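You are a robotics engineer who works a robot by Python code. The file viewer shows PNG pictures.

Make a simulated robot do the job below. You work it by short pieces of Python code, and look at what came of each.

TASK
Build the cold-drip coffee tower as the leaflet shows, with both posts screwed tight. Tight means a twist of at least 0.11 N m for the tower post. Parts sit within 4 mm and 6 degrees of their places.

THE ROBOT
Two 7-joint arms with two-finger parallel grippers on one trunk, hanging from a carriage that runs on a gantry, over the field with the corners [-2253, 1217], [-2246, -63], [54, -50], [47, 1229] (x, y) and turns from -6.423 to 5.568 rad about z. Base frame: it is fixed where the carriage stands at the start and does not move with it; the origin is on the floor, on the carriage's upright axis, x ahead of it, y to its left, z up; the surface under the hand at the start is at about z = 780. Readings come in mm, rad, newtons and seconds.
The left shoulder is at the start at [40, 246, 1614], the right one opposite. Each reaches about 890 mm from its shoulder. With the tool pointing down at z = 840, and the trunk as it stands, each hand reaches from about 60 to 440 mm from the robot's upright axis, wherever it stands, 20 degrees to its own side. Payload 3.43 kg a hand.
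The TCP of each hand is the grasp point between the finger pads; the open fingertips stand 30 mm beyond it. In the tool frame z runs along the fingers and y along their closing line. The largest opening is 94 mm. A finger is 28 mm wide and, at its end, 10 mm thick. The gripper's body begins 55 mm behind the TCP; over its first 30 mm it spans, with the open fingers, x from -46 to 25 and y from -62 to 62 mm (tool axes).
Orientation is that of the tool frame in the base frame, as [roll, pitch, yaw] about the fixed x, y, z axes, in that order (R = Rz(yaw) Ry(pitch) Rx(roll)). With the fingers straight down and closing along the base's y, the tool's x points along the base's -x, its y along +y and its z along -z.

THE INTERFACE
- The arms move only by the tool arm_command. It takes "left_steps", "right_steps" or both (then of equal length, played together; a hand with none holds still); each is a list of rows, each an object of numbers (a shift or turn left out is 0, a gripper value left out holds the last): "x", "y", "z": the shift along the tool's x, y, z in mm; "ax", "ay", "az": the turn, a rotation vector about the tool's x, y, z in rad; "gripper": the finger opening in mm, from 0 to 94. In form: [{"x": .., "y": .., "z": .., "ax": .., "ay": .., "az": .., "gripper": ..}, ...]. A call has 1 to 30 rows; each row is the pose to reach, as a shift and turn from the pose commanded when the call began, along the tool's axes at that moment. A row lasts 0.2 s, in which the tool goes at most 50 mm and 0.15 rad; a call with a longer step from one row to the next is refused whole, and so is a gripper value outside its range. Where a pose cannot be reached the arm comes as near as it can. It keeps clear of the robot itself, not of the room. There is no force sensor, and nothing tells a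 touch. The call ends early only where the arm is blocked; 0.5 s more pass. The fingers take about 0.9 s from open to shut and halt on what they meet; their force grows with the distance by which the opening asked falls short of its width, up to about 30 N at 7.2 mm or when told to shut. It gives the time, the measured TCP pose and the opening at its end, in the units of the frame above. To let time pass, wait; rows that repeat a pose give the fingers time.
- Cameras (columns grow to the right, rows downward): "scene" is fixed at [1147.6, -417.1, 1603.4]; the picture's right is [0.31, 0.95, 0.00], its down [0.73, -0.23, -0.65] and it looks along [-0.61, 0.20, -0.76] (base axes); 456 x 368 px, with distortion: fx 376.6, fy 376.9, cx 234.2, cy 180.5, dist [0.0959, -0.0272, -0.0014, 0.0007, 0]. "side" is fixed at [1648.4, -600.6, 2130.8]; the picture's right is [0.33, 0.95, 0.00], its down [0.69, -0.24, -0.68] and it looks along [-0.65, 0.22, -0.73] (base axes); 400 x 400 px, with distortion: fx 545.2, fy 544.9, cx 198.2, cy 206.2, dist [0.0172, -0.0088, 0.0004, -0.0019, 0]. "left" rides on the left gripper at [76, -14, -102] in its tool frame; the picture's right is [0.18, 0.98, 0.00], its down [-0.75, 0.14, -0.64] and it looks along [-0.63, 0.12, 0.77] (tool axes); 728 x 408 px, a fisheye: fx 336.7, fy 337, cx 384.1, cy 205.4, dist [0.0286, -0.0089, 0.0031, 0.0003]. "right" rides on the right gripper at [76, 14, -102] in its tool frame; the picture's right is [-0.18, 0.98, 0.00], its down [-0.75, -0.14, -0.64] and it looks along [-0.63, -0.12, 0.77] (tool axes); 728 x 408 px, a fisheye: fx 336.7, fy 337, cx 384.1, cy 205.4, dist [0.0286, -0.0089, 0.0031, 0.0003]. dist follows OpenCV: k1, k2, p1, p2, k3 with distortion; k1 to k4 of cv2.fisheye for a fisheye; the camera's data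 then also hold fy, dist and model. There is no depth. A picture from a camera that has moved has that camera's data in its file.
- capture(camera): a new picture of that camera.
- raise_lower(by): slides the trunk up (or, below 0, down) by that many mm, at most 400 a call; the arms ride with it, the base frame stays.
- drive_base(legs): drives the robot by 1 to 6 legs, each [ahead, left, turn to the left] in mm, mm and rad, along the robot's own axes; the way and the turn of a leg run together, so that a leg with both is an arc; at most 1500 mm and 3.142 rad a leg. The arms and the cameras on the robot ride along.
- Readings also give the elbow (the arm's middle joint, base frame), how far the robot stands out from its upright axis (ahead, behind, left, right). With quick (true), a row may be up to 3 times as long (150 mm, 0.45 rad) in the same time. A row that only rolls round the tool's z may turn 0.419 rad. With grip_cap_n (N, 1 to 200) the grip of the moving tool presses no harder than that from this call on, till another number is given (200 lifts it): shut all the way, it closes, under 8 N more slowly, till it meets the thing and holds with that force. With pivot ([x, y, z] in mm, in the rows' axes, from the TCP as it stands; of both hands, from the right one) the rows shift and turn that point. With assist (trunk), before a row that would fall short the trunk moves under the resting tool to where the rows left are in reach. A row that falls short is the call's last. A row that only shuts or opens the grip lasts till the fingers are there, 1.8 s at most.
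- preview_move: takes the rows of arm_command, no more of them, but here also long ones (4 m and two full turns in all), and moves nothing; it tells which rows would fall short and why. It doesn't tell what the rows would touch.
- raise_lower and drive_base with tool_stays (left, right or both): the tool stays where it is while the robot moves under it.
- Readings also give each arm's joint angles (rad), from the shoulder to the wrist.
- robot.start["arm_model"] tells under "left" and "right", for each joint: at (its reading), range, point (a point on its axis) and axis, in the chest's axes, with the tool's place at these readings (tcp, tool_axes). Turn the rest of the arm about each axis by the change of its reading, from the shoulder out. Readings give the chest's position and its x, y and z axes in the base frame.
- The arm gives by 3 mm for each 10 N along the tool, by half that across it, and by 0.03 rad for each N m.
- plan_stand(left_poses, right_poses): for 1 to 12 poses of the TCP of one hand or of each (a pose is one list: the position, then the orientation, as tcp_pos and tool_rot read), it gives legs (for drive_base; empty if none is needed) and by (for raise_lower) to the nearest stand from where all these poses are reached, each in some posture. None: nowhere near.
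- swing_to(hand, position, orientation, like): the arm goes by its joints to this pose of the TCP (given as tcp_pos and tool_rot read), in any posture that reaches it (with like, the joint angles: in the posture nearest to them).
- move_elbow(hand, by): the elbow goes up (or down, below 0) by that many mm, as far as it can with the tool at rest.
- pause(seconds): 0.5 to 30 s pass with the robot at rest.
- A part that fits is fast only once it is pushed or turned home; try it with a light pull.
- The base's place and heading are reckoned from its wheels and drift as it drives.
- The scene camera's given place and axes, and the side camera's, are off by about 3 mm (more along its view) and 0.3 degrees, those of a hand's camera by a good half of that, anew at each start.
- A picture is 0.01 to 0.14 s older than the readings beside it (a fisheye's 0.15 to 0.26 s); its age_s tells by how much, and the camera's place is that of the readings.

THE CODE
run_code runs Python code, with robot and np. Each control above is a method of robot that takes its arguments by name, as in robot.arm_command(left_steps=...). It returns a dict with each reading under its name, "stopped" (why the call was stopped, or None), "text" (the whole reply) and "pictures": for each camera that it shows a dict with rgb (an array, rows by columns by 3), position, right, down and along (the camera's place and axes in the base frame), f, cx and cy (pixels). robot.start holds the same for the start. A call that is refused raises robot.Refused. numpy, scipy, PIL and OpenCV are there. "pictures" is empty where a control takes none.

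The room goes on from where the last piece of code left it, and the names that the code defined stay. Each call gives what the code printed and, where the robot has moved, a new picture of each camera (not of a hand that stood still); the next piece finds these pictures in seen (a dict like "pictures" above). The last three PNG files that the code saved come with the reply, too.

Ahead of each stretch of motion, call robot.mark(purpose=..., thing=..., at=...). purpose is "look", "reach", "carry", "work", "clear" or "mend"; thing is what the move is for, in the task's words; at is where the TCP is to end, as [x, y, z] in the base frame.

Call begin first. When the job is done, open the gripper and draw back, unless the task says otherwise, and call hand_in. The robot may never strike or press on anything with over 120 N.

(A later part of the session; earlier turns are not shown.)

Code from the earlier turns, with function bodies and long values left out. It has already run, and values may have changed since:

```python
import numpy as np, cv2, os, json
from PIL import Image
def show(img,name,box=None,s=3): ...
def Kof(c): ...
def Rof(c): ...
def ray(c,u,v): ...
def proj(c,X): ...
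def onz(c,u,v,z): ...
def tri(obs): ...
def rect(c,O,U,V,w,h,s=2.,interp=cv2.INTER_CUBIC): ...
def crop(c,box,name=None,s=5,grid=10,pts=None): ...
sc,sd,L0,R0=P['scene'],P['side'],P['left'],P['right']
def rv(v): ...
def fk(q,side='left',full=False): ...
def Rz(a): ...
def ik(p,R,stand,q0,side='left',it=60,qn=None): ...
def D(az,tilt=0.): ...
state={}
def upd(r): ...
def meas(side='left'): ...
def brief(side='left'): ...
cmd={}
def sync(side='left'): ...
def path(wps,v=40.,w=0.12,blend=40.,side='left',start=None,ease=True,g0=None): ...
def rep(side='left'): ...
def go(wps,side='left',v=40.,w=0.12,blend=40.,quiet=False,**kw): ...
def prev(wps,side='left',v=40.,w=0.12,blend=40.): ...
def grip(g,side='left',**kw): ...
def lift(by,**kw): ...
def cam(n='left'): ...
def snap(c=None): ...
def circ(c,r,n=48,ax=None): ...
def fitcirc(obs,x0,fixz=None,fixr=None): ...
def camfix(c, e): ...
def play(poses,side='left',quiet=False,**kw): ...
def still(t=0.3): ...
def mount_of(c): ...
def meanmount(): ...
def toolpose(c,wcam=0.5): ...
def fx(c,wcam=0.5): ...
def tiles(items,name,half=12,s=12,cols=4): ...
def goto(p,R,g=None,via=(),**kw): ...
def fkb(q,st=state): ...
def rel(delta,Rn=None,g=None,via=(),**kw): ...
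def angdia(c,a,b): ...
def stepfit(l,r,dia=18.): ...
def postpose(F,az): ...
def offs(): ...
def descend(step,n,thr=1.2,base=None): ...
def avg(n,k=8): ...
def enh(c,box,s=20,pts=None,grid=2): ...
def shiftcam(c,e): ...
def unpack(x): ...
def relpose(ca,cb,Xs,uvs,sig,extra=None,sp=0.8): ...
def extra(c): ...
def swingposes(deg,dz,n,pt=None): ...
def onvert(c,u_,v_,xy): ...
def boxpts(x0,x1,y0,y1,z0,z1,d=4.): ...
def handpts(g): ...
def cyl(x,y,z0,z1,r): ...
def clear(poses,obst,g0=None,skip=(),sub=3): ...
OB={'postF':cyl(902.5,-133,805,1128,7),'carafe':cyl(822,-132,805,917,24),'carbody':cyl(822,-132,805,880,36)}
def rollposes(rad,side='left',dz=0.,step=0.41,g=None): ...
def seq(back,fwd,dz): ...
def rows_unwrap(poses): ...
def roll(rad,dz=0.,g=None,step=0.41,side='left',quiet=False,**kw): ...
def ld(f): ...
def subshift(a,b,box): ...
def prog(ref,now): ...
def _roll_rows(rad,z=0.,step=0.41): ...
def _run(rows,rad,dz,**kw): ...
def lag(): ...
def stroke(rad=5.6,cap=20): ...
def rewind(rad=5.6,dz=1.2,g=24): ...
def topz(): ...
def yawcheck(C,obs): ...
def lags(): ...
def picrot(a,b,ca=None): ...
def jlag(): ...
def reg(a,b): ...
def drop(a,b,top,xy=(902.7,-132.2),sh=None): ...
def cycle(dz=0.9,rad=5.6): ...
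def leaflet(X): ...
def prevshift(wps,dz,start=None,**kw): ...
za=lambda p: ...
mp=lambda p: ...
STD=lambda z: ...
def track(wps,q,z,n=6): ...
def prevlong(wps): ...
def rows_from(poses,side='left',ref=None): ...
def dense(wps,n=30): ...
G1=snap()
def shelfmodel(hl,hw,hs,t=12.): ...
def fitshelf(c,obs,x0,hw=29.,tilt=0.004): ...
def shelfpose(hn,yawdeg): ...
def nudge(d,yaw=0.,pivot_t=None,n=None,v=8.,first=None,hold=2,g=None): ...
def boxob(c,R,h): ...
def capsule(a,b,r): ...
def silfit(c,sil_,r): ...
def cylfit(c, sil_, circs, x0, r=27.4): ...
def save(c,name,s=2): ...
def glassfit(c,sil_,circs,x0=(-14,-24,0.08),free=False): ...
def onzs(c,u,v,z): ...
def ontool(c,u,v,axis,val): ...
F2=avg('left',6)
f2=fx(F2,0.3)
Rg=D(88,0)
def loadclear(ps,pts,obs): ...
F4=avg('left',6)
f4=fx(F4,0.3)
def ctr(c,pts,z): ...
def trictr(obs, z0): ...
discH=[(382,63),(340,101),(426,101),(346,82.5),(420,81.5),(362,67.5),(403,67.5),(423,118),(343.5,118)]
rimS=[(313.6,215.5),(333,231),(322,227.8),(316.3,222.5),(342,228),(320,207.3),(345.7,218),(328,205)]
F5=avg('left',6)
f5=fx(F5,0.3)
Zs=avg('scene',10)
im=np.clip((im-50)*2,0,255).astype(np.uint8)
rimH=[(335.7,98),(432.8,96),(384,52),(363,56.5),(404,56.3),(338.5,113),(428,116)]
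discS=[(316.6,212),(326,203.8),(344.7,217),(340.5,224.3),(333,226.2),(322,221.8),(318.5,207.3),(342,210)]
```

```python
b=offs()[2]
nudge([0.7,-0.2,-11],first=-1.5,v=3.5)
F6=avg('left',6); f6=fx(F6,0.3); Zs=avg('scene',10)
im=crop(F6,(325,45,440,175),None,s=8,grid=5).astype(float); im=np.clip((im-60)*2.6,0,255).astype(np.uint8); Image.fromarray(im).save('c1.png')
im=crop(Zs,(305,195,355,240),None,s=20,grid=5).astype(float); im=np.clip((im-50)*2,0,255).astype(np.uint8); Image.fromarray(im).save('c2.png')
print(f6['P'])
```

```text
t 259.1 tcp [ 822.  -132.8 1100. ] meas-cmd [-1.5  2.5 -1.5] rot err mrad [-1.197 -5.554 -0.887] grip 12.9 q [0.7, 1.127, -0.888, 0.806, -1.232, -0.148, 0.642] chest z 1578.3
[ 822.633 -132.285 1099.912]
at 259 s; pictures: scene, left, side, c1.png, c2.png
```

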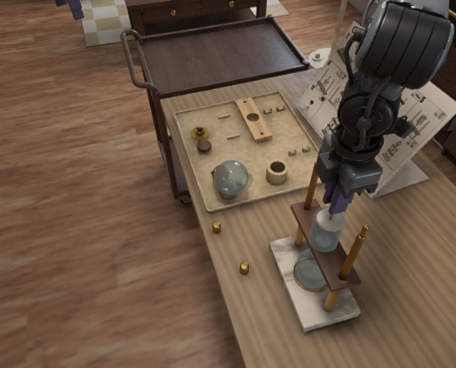

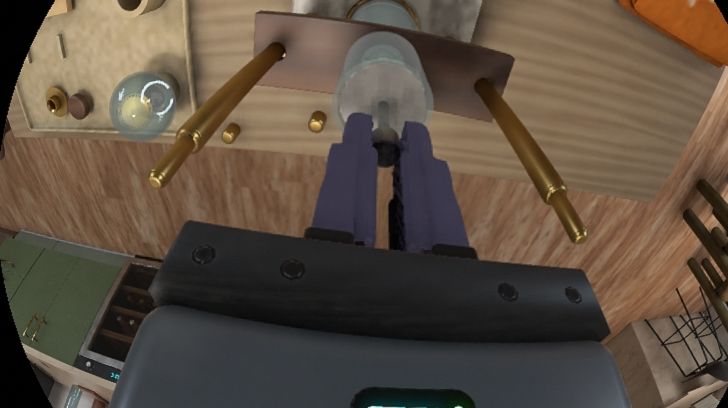

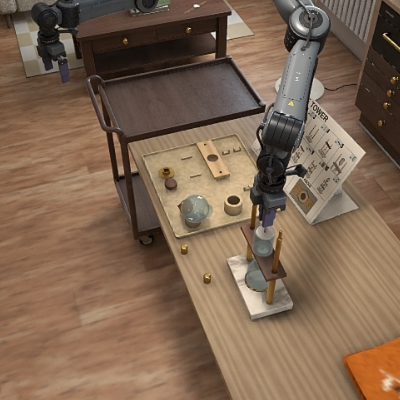

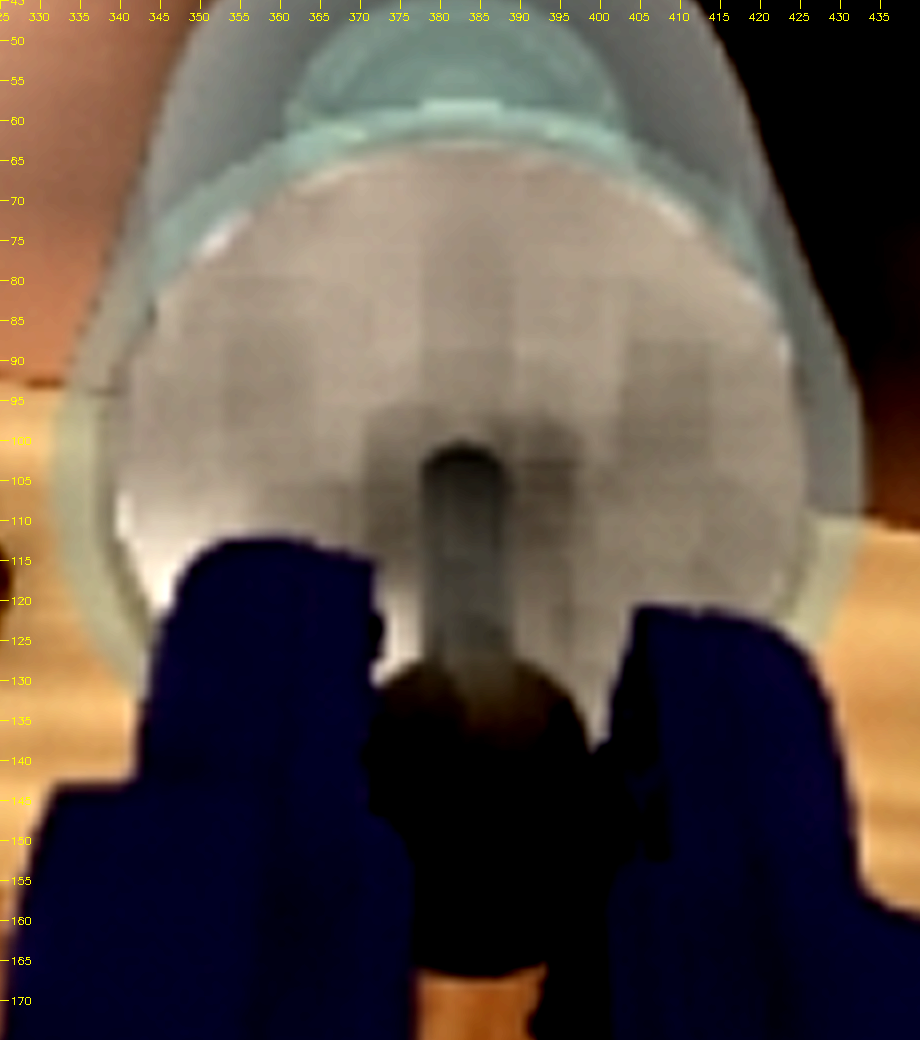

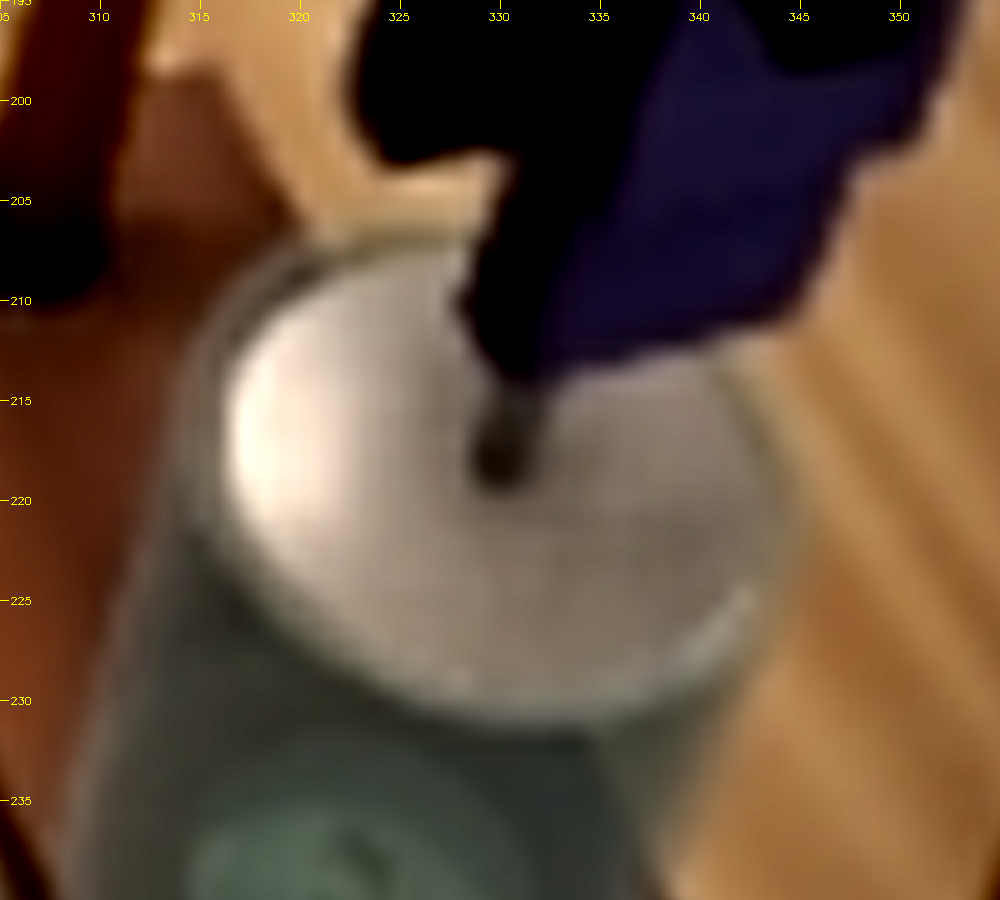

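```python
nudge([0,0,-55],v=12,hold=0)
b=offs()[2]
print(descend(2.0,5,thr=1.8,base=b))
F7=avg('left',6); f7=fx(F7,0.3); Zs=avg('scene',10)
im=crop(F7,(305,45,460,215),None,s=7,grid=10).astype(float); im=np.clip((im-30)*2,0,255).astype(np.uint8); Image.fromarray(im).save('c1.png')
im=crop(Zs,(300,195,360,260),None,s=16,grid=5).astype(float); im=np.clip((im-30)*2,0,255).astype(np.uint8); Image.fromarray(im).save('c2.png')
print(f7['P'])
```

```text
t 260.8 tcp [ 821.8 -132.6 1045. ] meas-cmd [-1.7  2.7 -1.5] rot err mrad [-1.197 -5.554 -0.887] grip 12.9 q [0.73, 0.983, -0.949, 0.541, -1.133, -0.113, 0.503] chest z 1578.4
z 1043.3 off [-1.9  2.8 -1.2] rot [-1.197 -5.554 -0.887]
z 1041.1 off [-0.2  2.5 -1.4] rot [-1.197 -5.554 -0.887]
z 1038.5 off [-0.8  2.4 -2. ] rot [-1.197 -5.554 -0.887]
z 1037.4 off [-0.6  2.5 -1.1] rot [-1.268 -7.553 -0.886]
z 1037.4 off [0.2 3.2 0.9] rot [-4.084 -2.458  3.115]
True
[ 822.706 -132.605 1038.649]
at 264 s; pictures: scene, left, side, c1.png, c2.png
```

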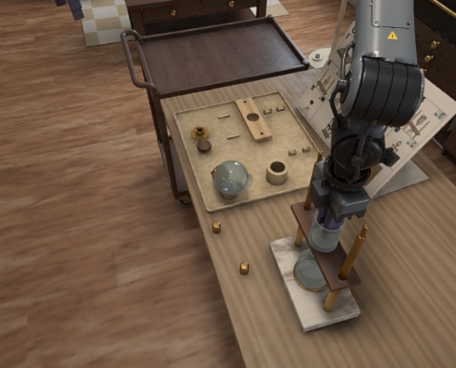

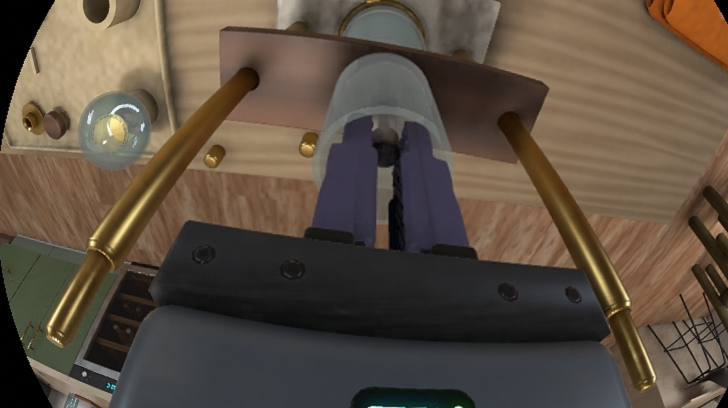

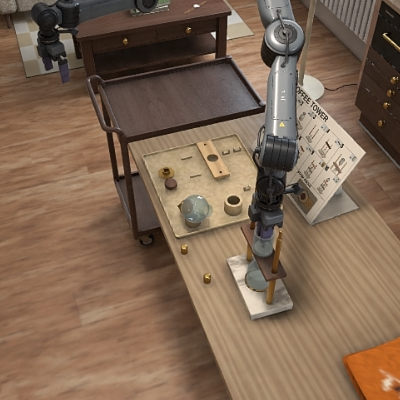

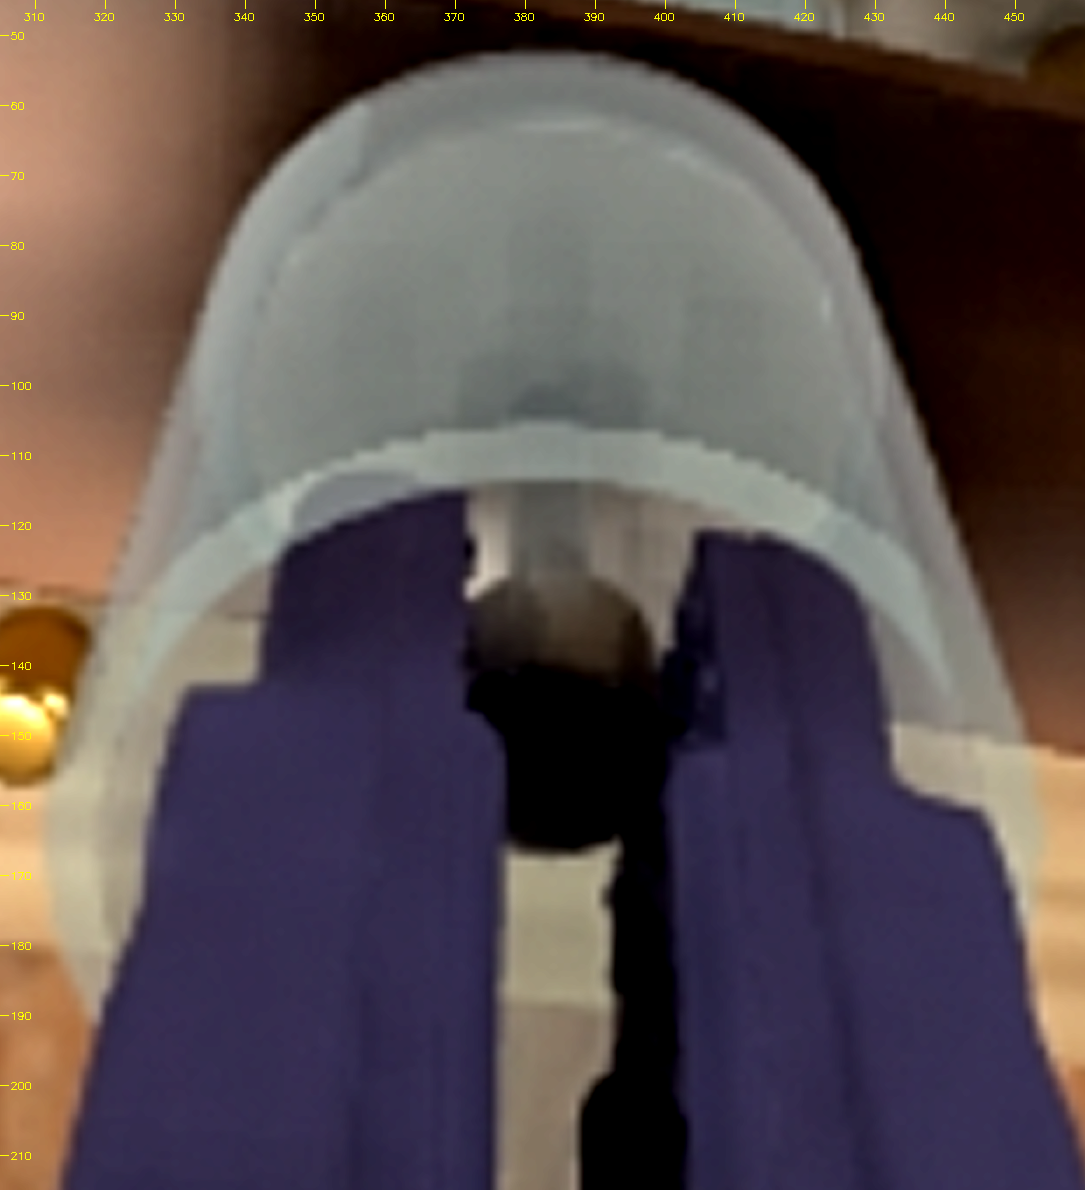

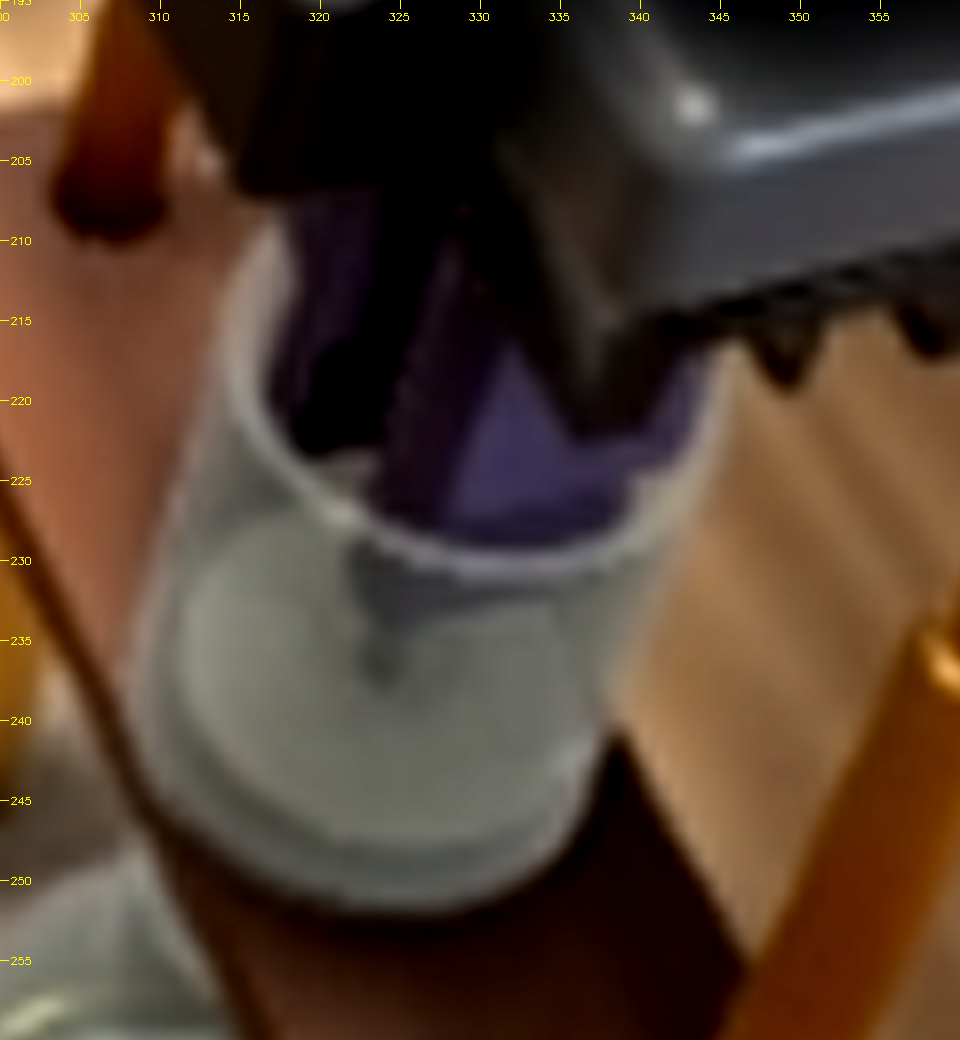

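```python
crop(F2,(440,0,575,90),'c1.png',s=9,grid=10)
crop(G1,(0,0,728,408),'c2.png',s=2,grid=50)
```

```text
at 264 s; pictures: c1.png, c2.png
```

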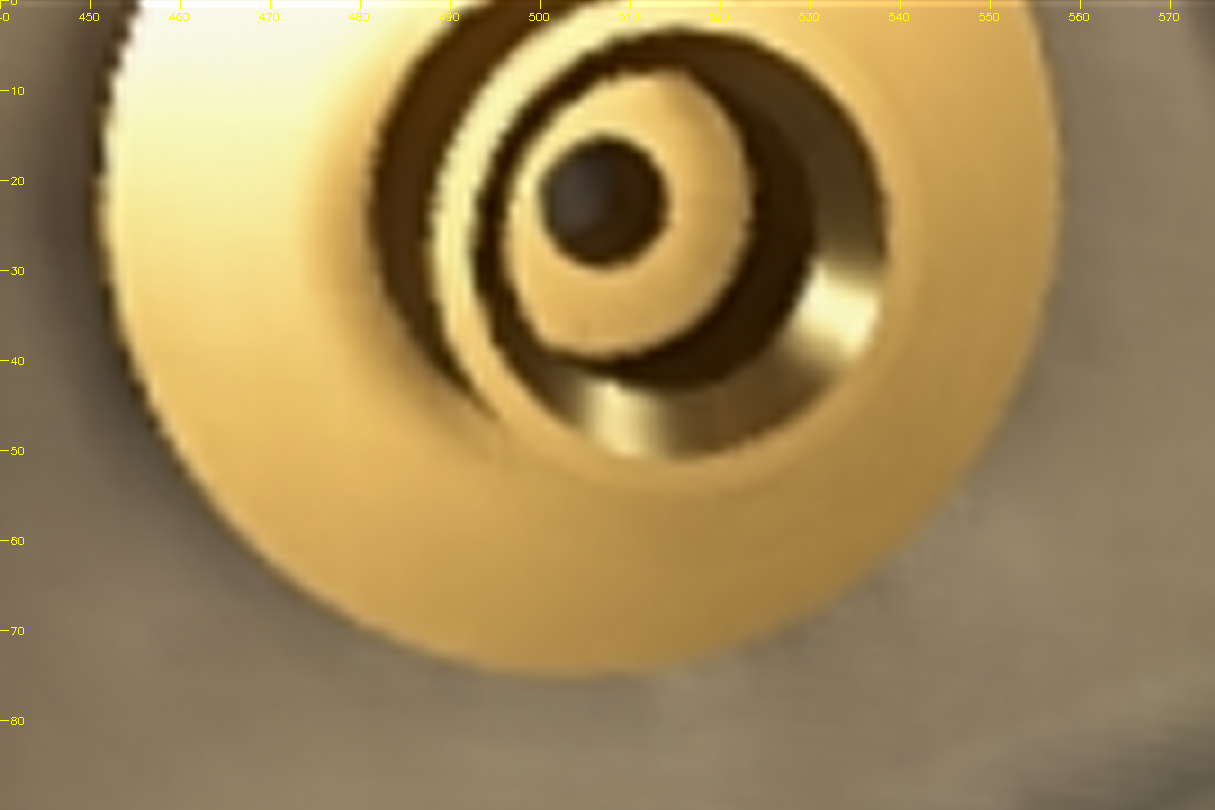

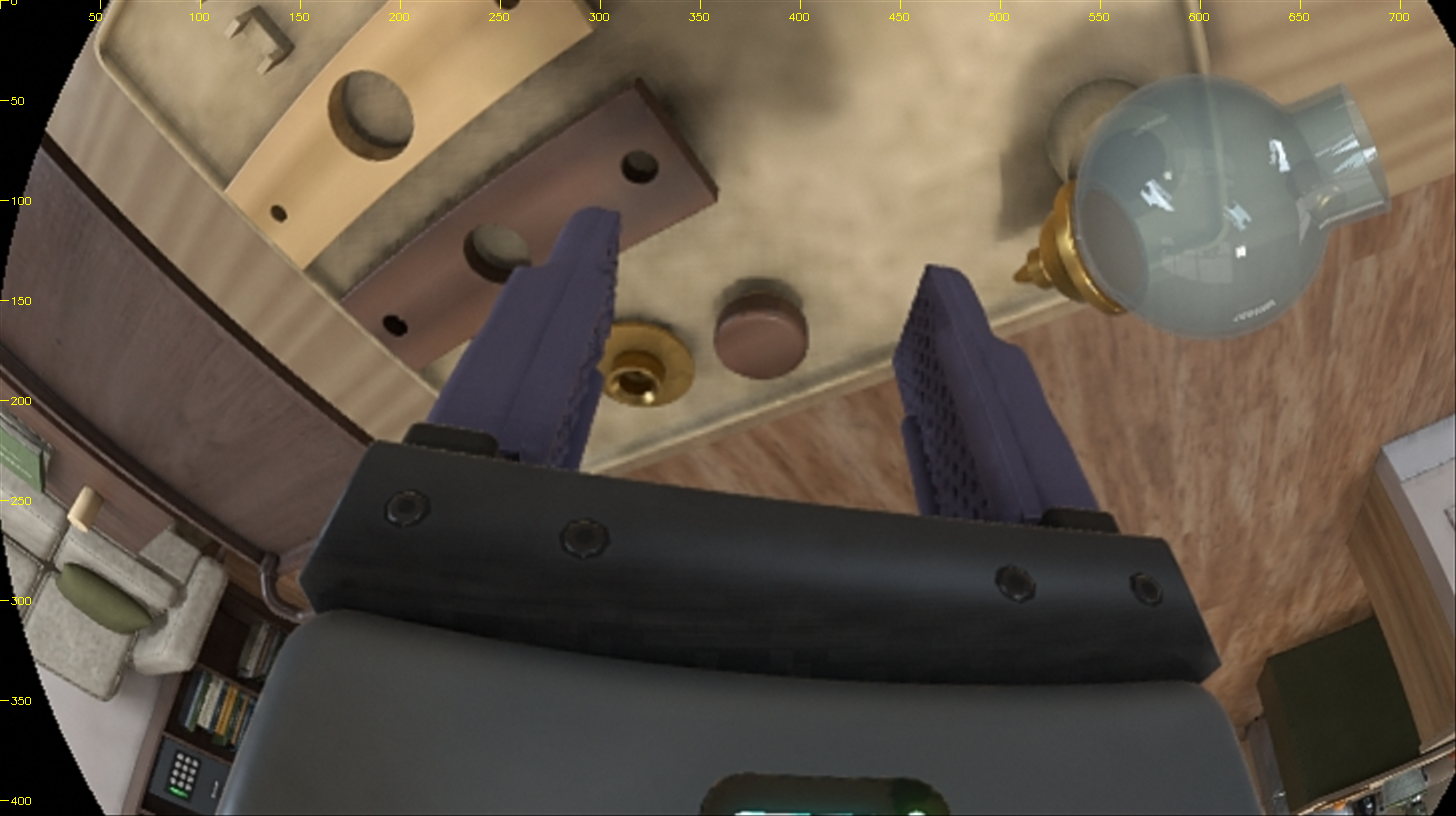

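```python
g1=fx(G1,0.3)
lidO=[(451.5,22),(457,45),(473,65),(503,75.3),(530,68),(549,48),(558,20),(554,2)]
bossO=[(487.7,27),(493,43),(515,54.8),(533,47),(542.7,27),(493,9),(500,2)]
bossB=[(481,22),(484,36),(484,9),(490,2)]
print(tri([(f2,515.3,27),(g1,317.3,190.5),(sc,199.1,129.4)]))
for z in (803,805,807): print(fitcirc([(f2,bossO)],[273,-250,z,13],fixz=z))
for z in (789,791,793,795): print(fitcirc([(f2,lidO)],[273,-250,z,29],fixz=z), fitcirc([(f2,bossB)],[273,-250,z,13],fixz=z,fixr=13)[0])
print(f2['position'])
crop(G1,(290,135,420,215),'c2.png',s=9,grid=10)
```

```text
(array([ 276.632, -249.528,  806.932]), [1.5, 0.9, 2.2])
(array([ 279.012, -249.414,  803.   ,   14.747]), 0.12118765393248726)
(array([ 278.461, -248.766,  805.   ,   14.568]), 0.11971822906963778)
(array([ 277.909, -248.118,  807.   ,   14.389]), 0.11824880423242437)
(array([ 278.806, -250.125,  789.   ,   30.086]), 0.25172807134014424) [ 277.346 -249.089  789.      13.   ]
(array([ 278.3 , -249.52,  791.  ,   29.75]), 0.2489146137647695) [ 276.999 -248.588  791.      13.   ]
(array([ 277.794, -248.915,  793.   ,   29.414]), 0.24610115609333688) [ 276.652 -248.086  793.      13.   ]
(array([ 277.288, -248.31 ,  795.   ,   29.077]), 0.24328769846994752) [ 276.304 -247.584  795.      13.   ]
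[ 233.529 -195.995  967.946]
at 264 s; pictures: c2.png
```

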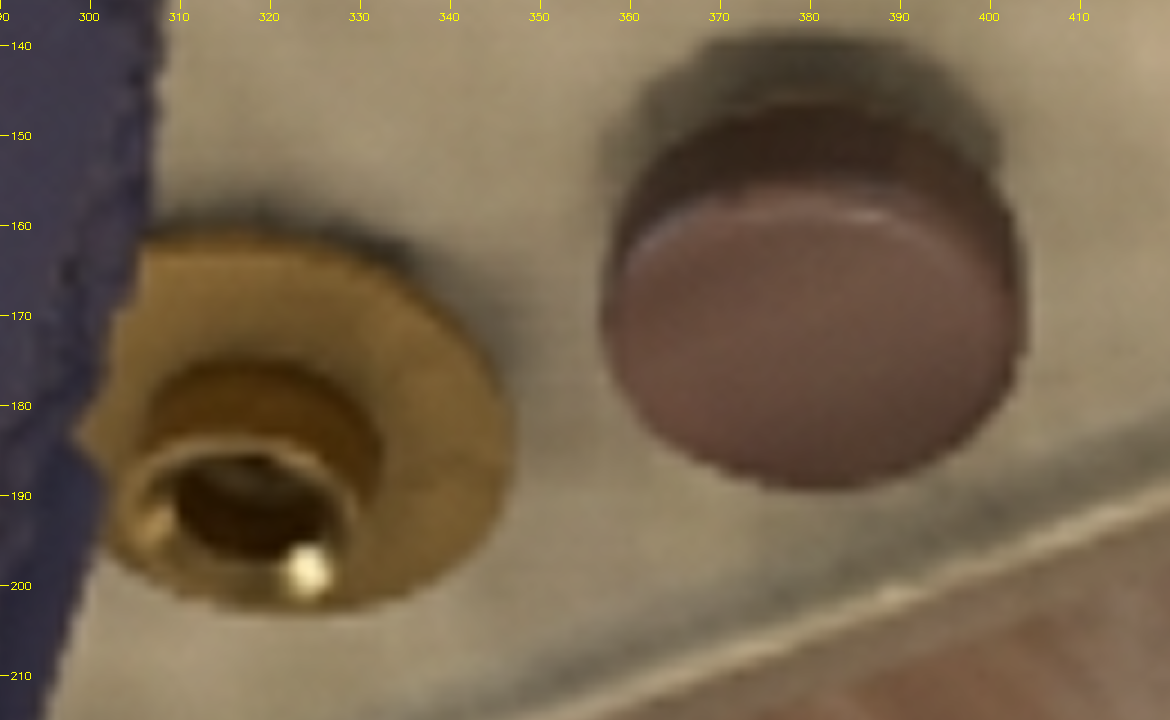

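```python
OB.pop('filter',None); OB['stopper']=cyl(346,-254,783,811,22)
p,R=cmd['left']
robot.mark(purpose='clear',thing='filter',at=[823,-135,1100])
play([(p+[0,0,2],R,None),(p+[0,0,2.5],R,16.8),(p+[0,0,2.5],R,16.8)],grip_cap_n=200)
assert 15.5<state['left_gripper_width']<18.5
ps=path([(p+[0,0,62],R,None)],v=22)
play(ps)
F8=avg('left',4); save(F8,'z0.png',2)
Rl=D(35,0)
w=[([812,-180,1105],D(86,0),22),([690,-225,1075],D(78,0),44),([320,-252,900],D(40,0),44),([277,-251,868],Rl,44),([277,-251,852],Rl,44)]
ps=path(w,v=48,blend=30); clear(ps,OB); prev(w+[([277,-251,826],Rl,44)])
```

```text
t 264.6 tcp [ 824.1 -132.2 1037.5] meas-cmd [ 0.6  3.1 -1.5] rot err mrad [-4.083 -2.46   4.115] grip 16.9 q [0.763, 0.937, -0.976, 0.44, -1.122, -0.093, 0.454] chest z 1578.3
t 266.1 tcp [ 822.4 -132.8 1097.8] meas-cmd [-1.1  2.5 -0.7] rot err mrad [-4.083 -2.46   4.115] grip 16.9 q [0.698, 1.117, -0.876, 0.787, -1.236, -0.154, 0.628] chest z 1578.3
{('fing', 'stopper'): (22.6, 15), ('fing', 'postN'): (30.9, 1), ('fing', 'glass'): (32.3, 0), ('fing', 'table'): (38.0, 15), ('body', 'postN'): (38.5, 1), ('body', 'postF'): (41.1, 0)}
19 every row is in reach
at 266 s; pictures: scene, left, side, z0.png
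```

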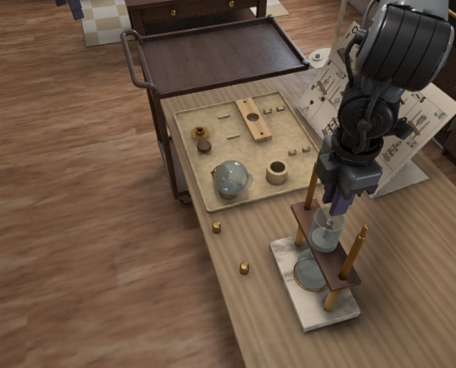

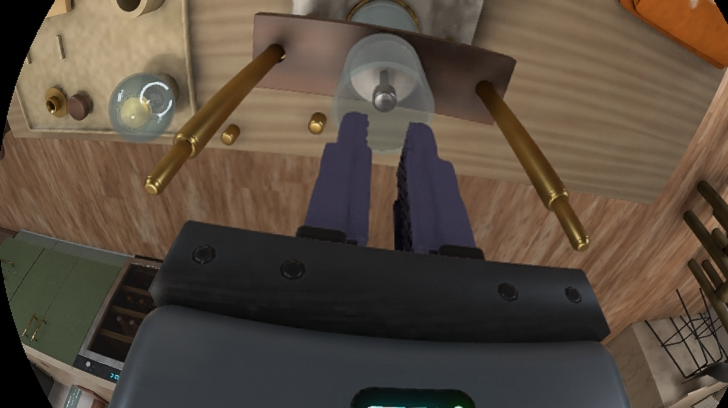

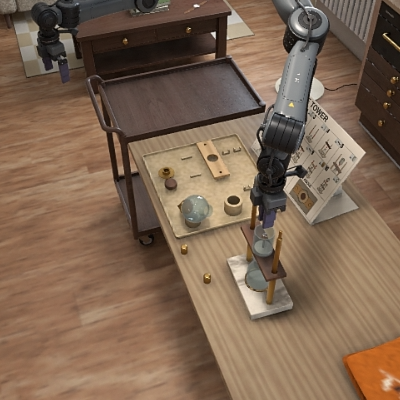

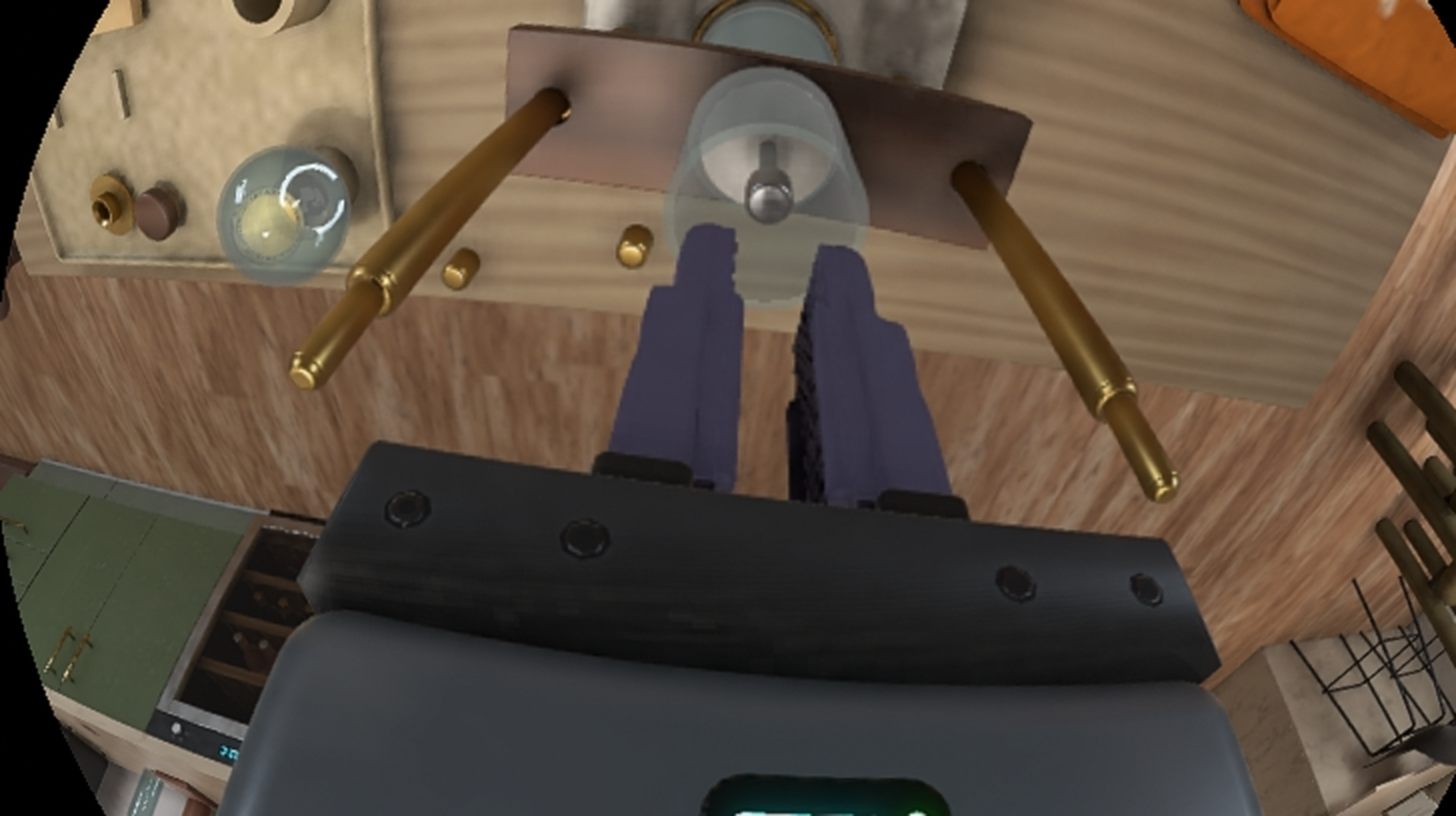

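```python
robot.mark(purpose='reach',thing='brass lid',at=[277,-250,826])
play(ps+[ps[-1]]*2)
H1=avg('left',6); h1=fx(H1,0.3)
save(H1,'z0.png',2)
crop(H1,(305,40,470,190),'c1.png',s=7,grid=10,pts=np.concatenate([proj(h1,circ([278,-249,z],r,40)) for z,r in [(806,14.5),(792,29.6)]]))
print(h1['P'])
```

```text
t 269.9 tcp [ 278.1 -248.6  849.6] meas-cmd [ 1.1  2.4 -2.4] rot err mrad [ 4.181 -3.172  5.139] grip 43.7 q [0.419, 0.403, -1.414, 1.192, -0.672, -0.742, 0.522] chest z 1577.7
[ 278.447 -248.611  850.711]
at 270 s; pictures: scene, left, side, z0.png, c1.png
```

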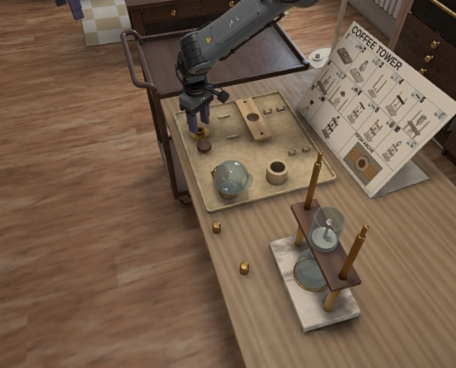

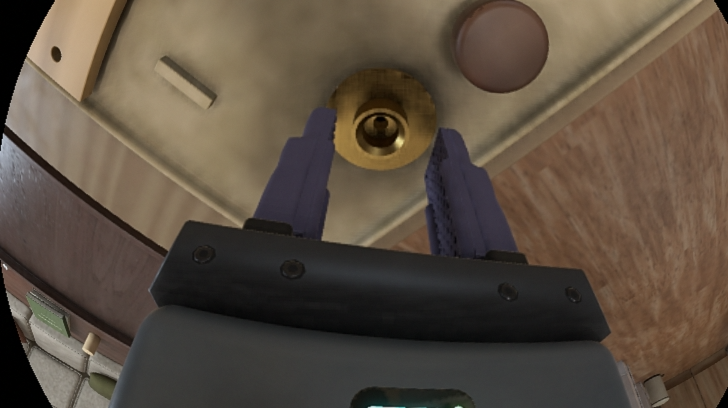

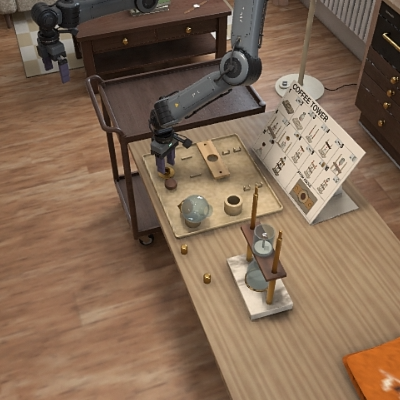

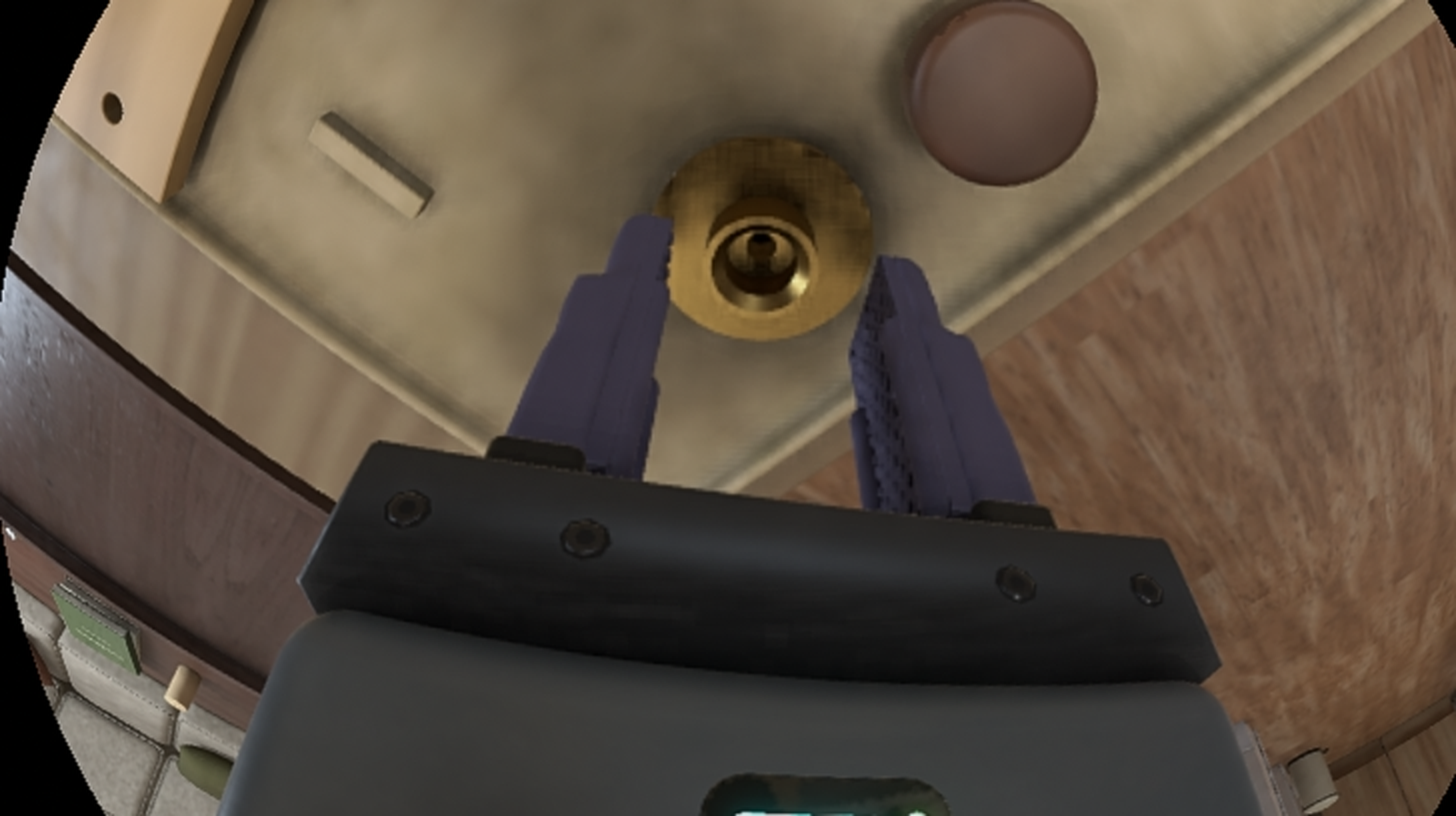

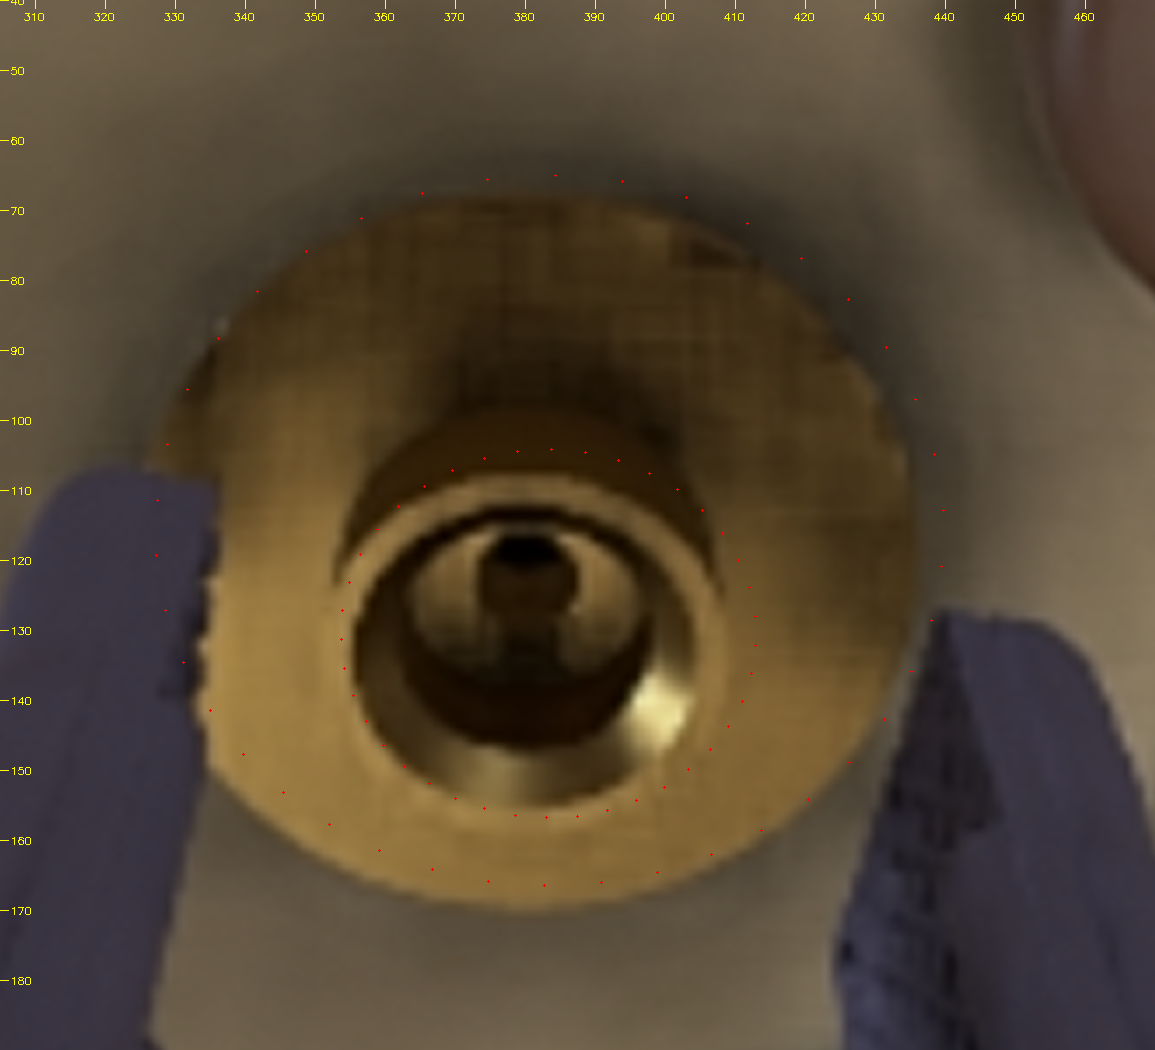

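```python
bo1=[(380,107.3),(351.5,131),(409.3,132),(380,159.5),(360,114.5),(401,114.5)]
li1=[(381,68),(325.5,112),(436,118),(381,170),(345,157.5),(420,154.5),(345,79.5),(418,81)]
for z in (804,806,808): print(fitcirc([(h1,bo1)],[273,-250,z,13],fixz=z))
for z in (790,792,794): print(fitcirc([(h1,li1)],[273,-250,z,29],fixz=z))
st1=[(456,46),(548.7,45),(501,92.7),(503,0.3),(468,78),(535,78),(536,13)]
for z in (806,810): print('stopper',fitcirc([(h1,st1)],[345,-254,z,21],fixz=z))
print(tri([(h1,380.3,133),(g1,317.3,190.5),(sc,199.1,129.4),(f2,515.3,27)]))
```

```text
(array([ 275.128, -249.88 ,  804.   ,   14.635]), 0.15192265495631246)
(array([ 275.884, -249.146,  806.   ,   14.44 ]), 0.14988935317098853)
(array([ 276.64 , -248.411,  808.   ,   14.244]), 0.14785605140127867)
(array([ 274.885, -249.902,  790.   ,   30.05 ]), 0.28361060441494224)
(array([ 275.58 , -249.23 ,  792.   ,   29.682]), 0.28013996997676494)
(array([ 276.274, -248.559,  794.   ,   29.314]), 0.2766693352668559)
stopper (array([ 347.396, -254.76 ,  806.   ,   21.918]), 0.13026773979977027)
stopper (array([ 346.968, -253.139,  810.   ,   21.324]), 0.12673348437097773)
(array([ 276.594, -249.231,  806.794]), [0.9, 0.6, 2.5, 1.3])
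at 270 s; pictures: none, as the robot has not moved
```

```python
nudge([-2.4,-0.5,-25],first=-12,v=12,g=38,hold=0)
grip(0,grip_cap_n=22)
H2=avg('left',6); h2=fx(H2,0.3)
crop(H2,(305,60,470,210),'c1.png',s=7,grid=10,pts=np.concatenate([proj(h2,circ([275.8,-249.1,z],r,40)) for z,r in [(806,14.45),(792.3,29.6)]]))
print(h2['P'])
```

```text
t 271.0 tcp [ 276.3 -250.7  826. ] meas-cmd [ 1.7  0.8 -1. ] rot err mrad [ 4.181 -3.172  5.139] grip 37.5 q [0.414, 0.342, -1.438, 1.063, -0.606, -0.686, 0.466] chest z 1577.9
t 272.8 tcp [ 275.  -250.2  825.9] meas-cmd [ 0.4  1.3 -1.1] rot err mrad [-2.938 -2.068  5.135] grip 27.4 q [0.412, 0.344, -1.44, 1.07, -0.599, -0.689, 0.464] chest z 1577.7
[ 274.645 -250.051  826.915]
at 273 s; pictures: scene, left, side, c1.png
```

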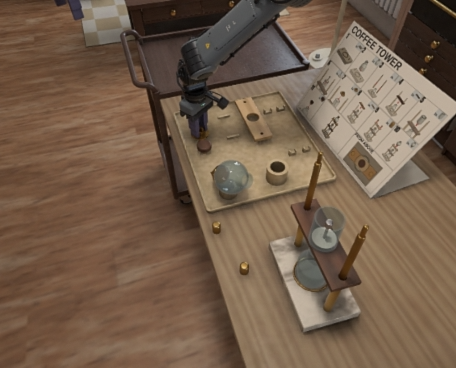

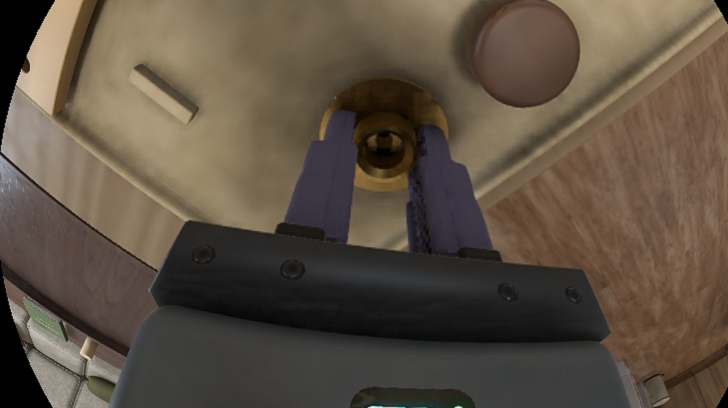

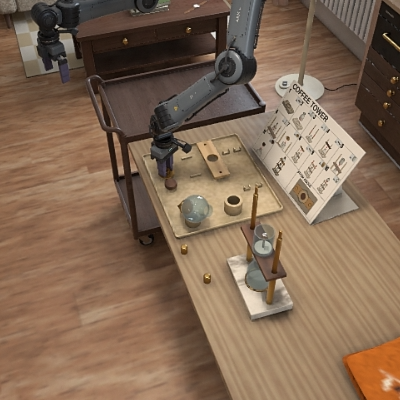

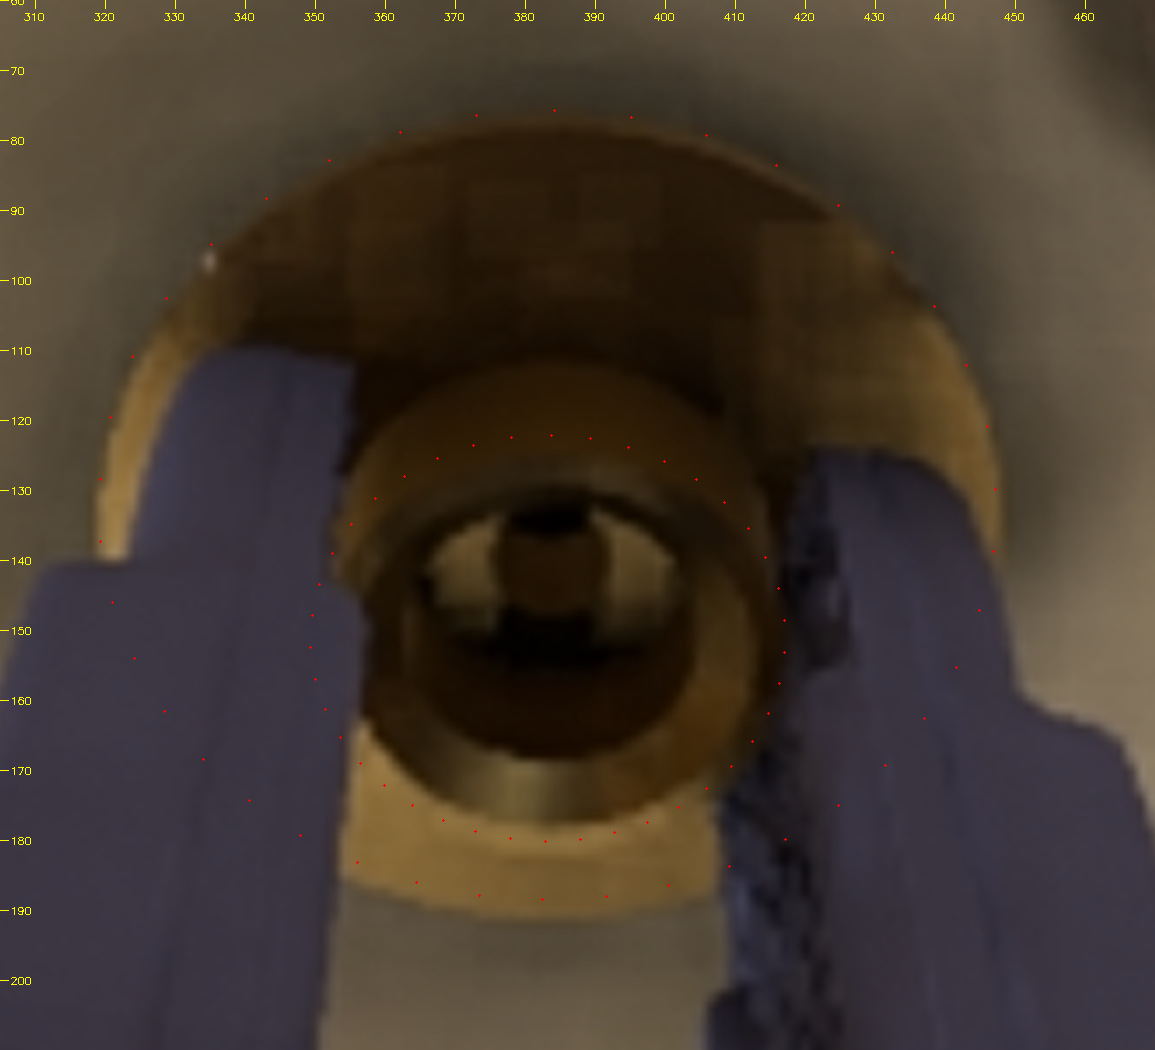

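```python
p,R=cmd['left']
w=[(p+[0,0,55],R,None),([390,-250,985],D(50),None),([690,-218,1100],D(82),None),([803,-185,1105],Rg,None),([823.3,-134,1100],Rg,None),([823.3,-134,1083],Rg,None)]
ps=path(w,v=42,blend=25)
OB['glass']=cyl(823.5,-130.5,956,1032,28.5)
clear(ps,OB)
loadclear(ps,np.r_[circ([0,0,43],26),circ([0,0,36],30)],['postN','postF','glass','globe','gneck','stopper'])
prev(w)
robot.mark(purpose='carry',thing='brass lid',at=[823,-132,1068])
play(ps+[ps[-1]]*2)
H3=avg('left',6); h3=fx(H3,0.3); Zs=avg('scene',10)
im=crop(H3,(300,30,470,205),None,s=6,grid=10).astype(float); im=np.clip((im-20)*1.8,0,255).astype(np.uint8); Image.fromarray(im).save('c1.png')
im=crop(Zs,(303,190,358,245),None,s=18,grid=5).astype(float); im=np.clip((im-20)*1.6,0,255).astype(np.uint8); Image.fromarray(im).save('c2.png')
print(h3['P'])
```

```text
{('fing', 'table'): (18.5, 0), ('fing', 'glass'): (21.0, 18), ('fing', 'stopper'): (24.9, 0), ('body', 'postF'): (29.1, 18), ('body', 'postN'): (30.9, 18), ('fing', 'postN'): (36.6, 16)}
{'postN': (39.1, 15), 'postF': (42.5, 18), 'glass': (8.0, 18), 'globe': (76.6, 7), 'gneck': (89.4, 8), 'stopper': (19.4, 0)}
20 every row is in reach
t 277.1 tcp [ 821.6 -132.8 1082. ] meas-cmd [-1.7  1.2 -1. ] rot err mrad [-1.054 -1.557  1.111] grip 27.4 q [0.689, 1.073, -0.848, 0.71, -1.22, -0.175, 0.574] chest z 1577.8
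[ 823.052 -132.064 1081.424]
at 277 s; pictures: scene, left, side, c1.png, c2.png
```

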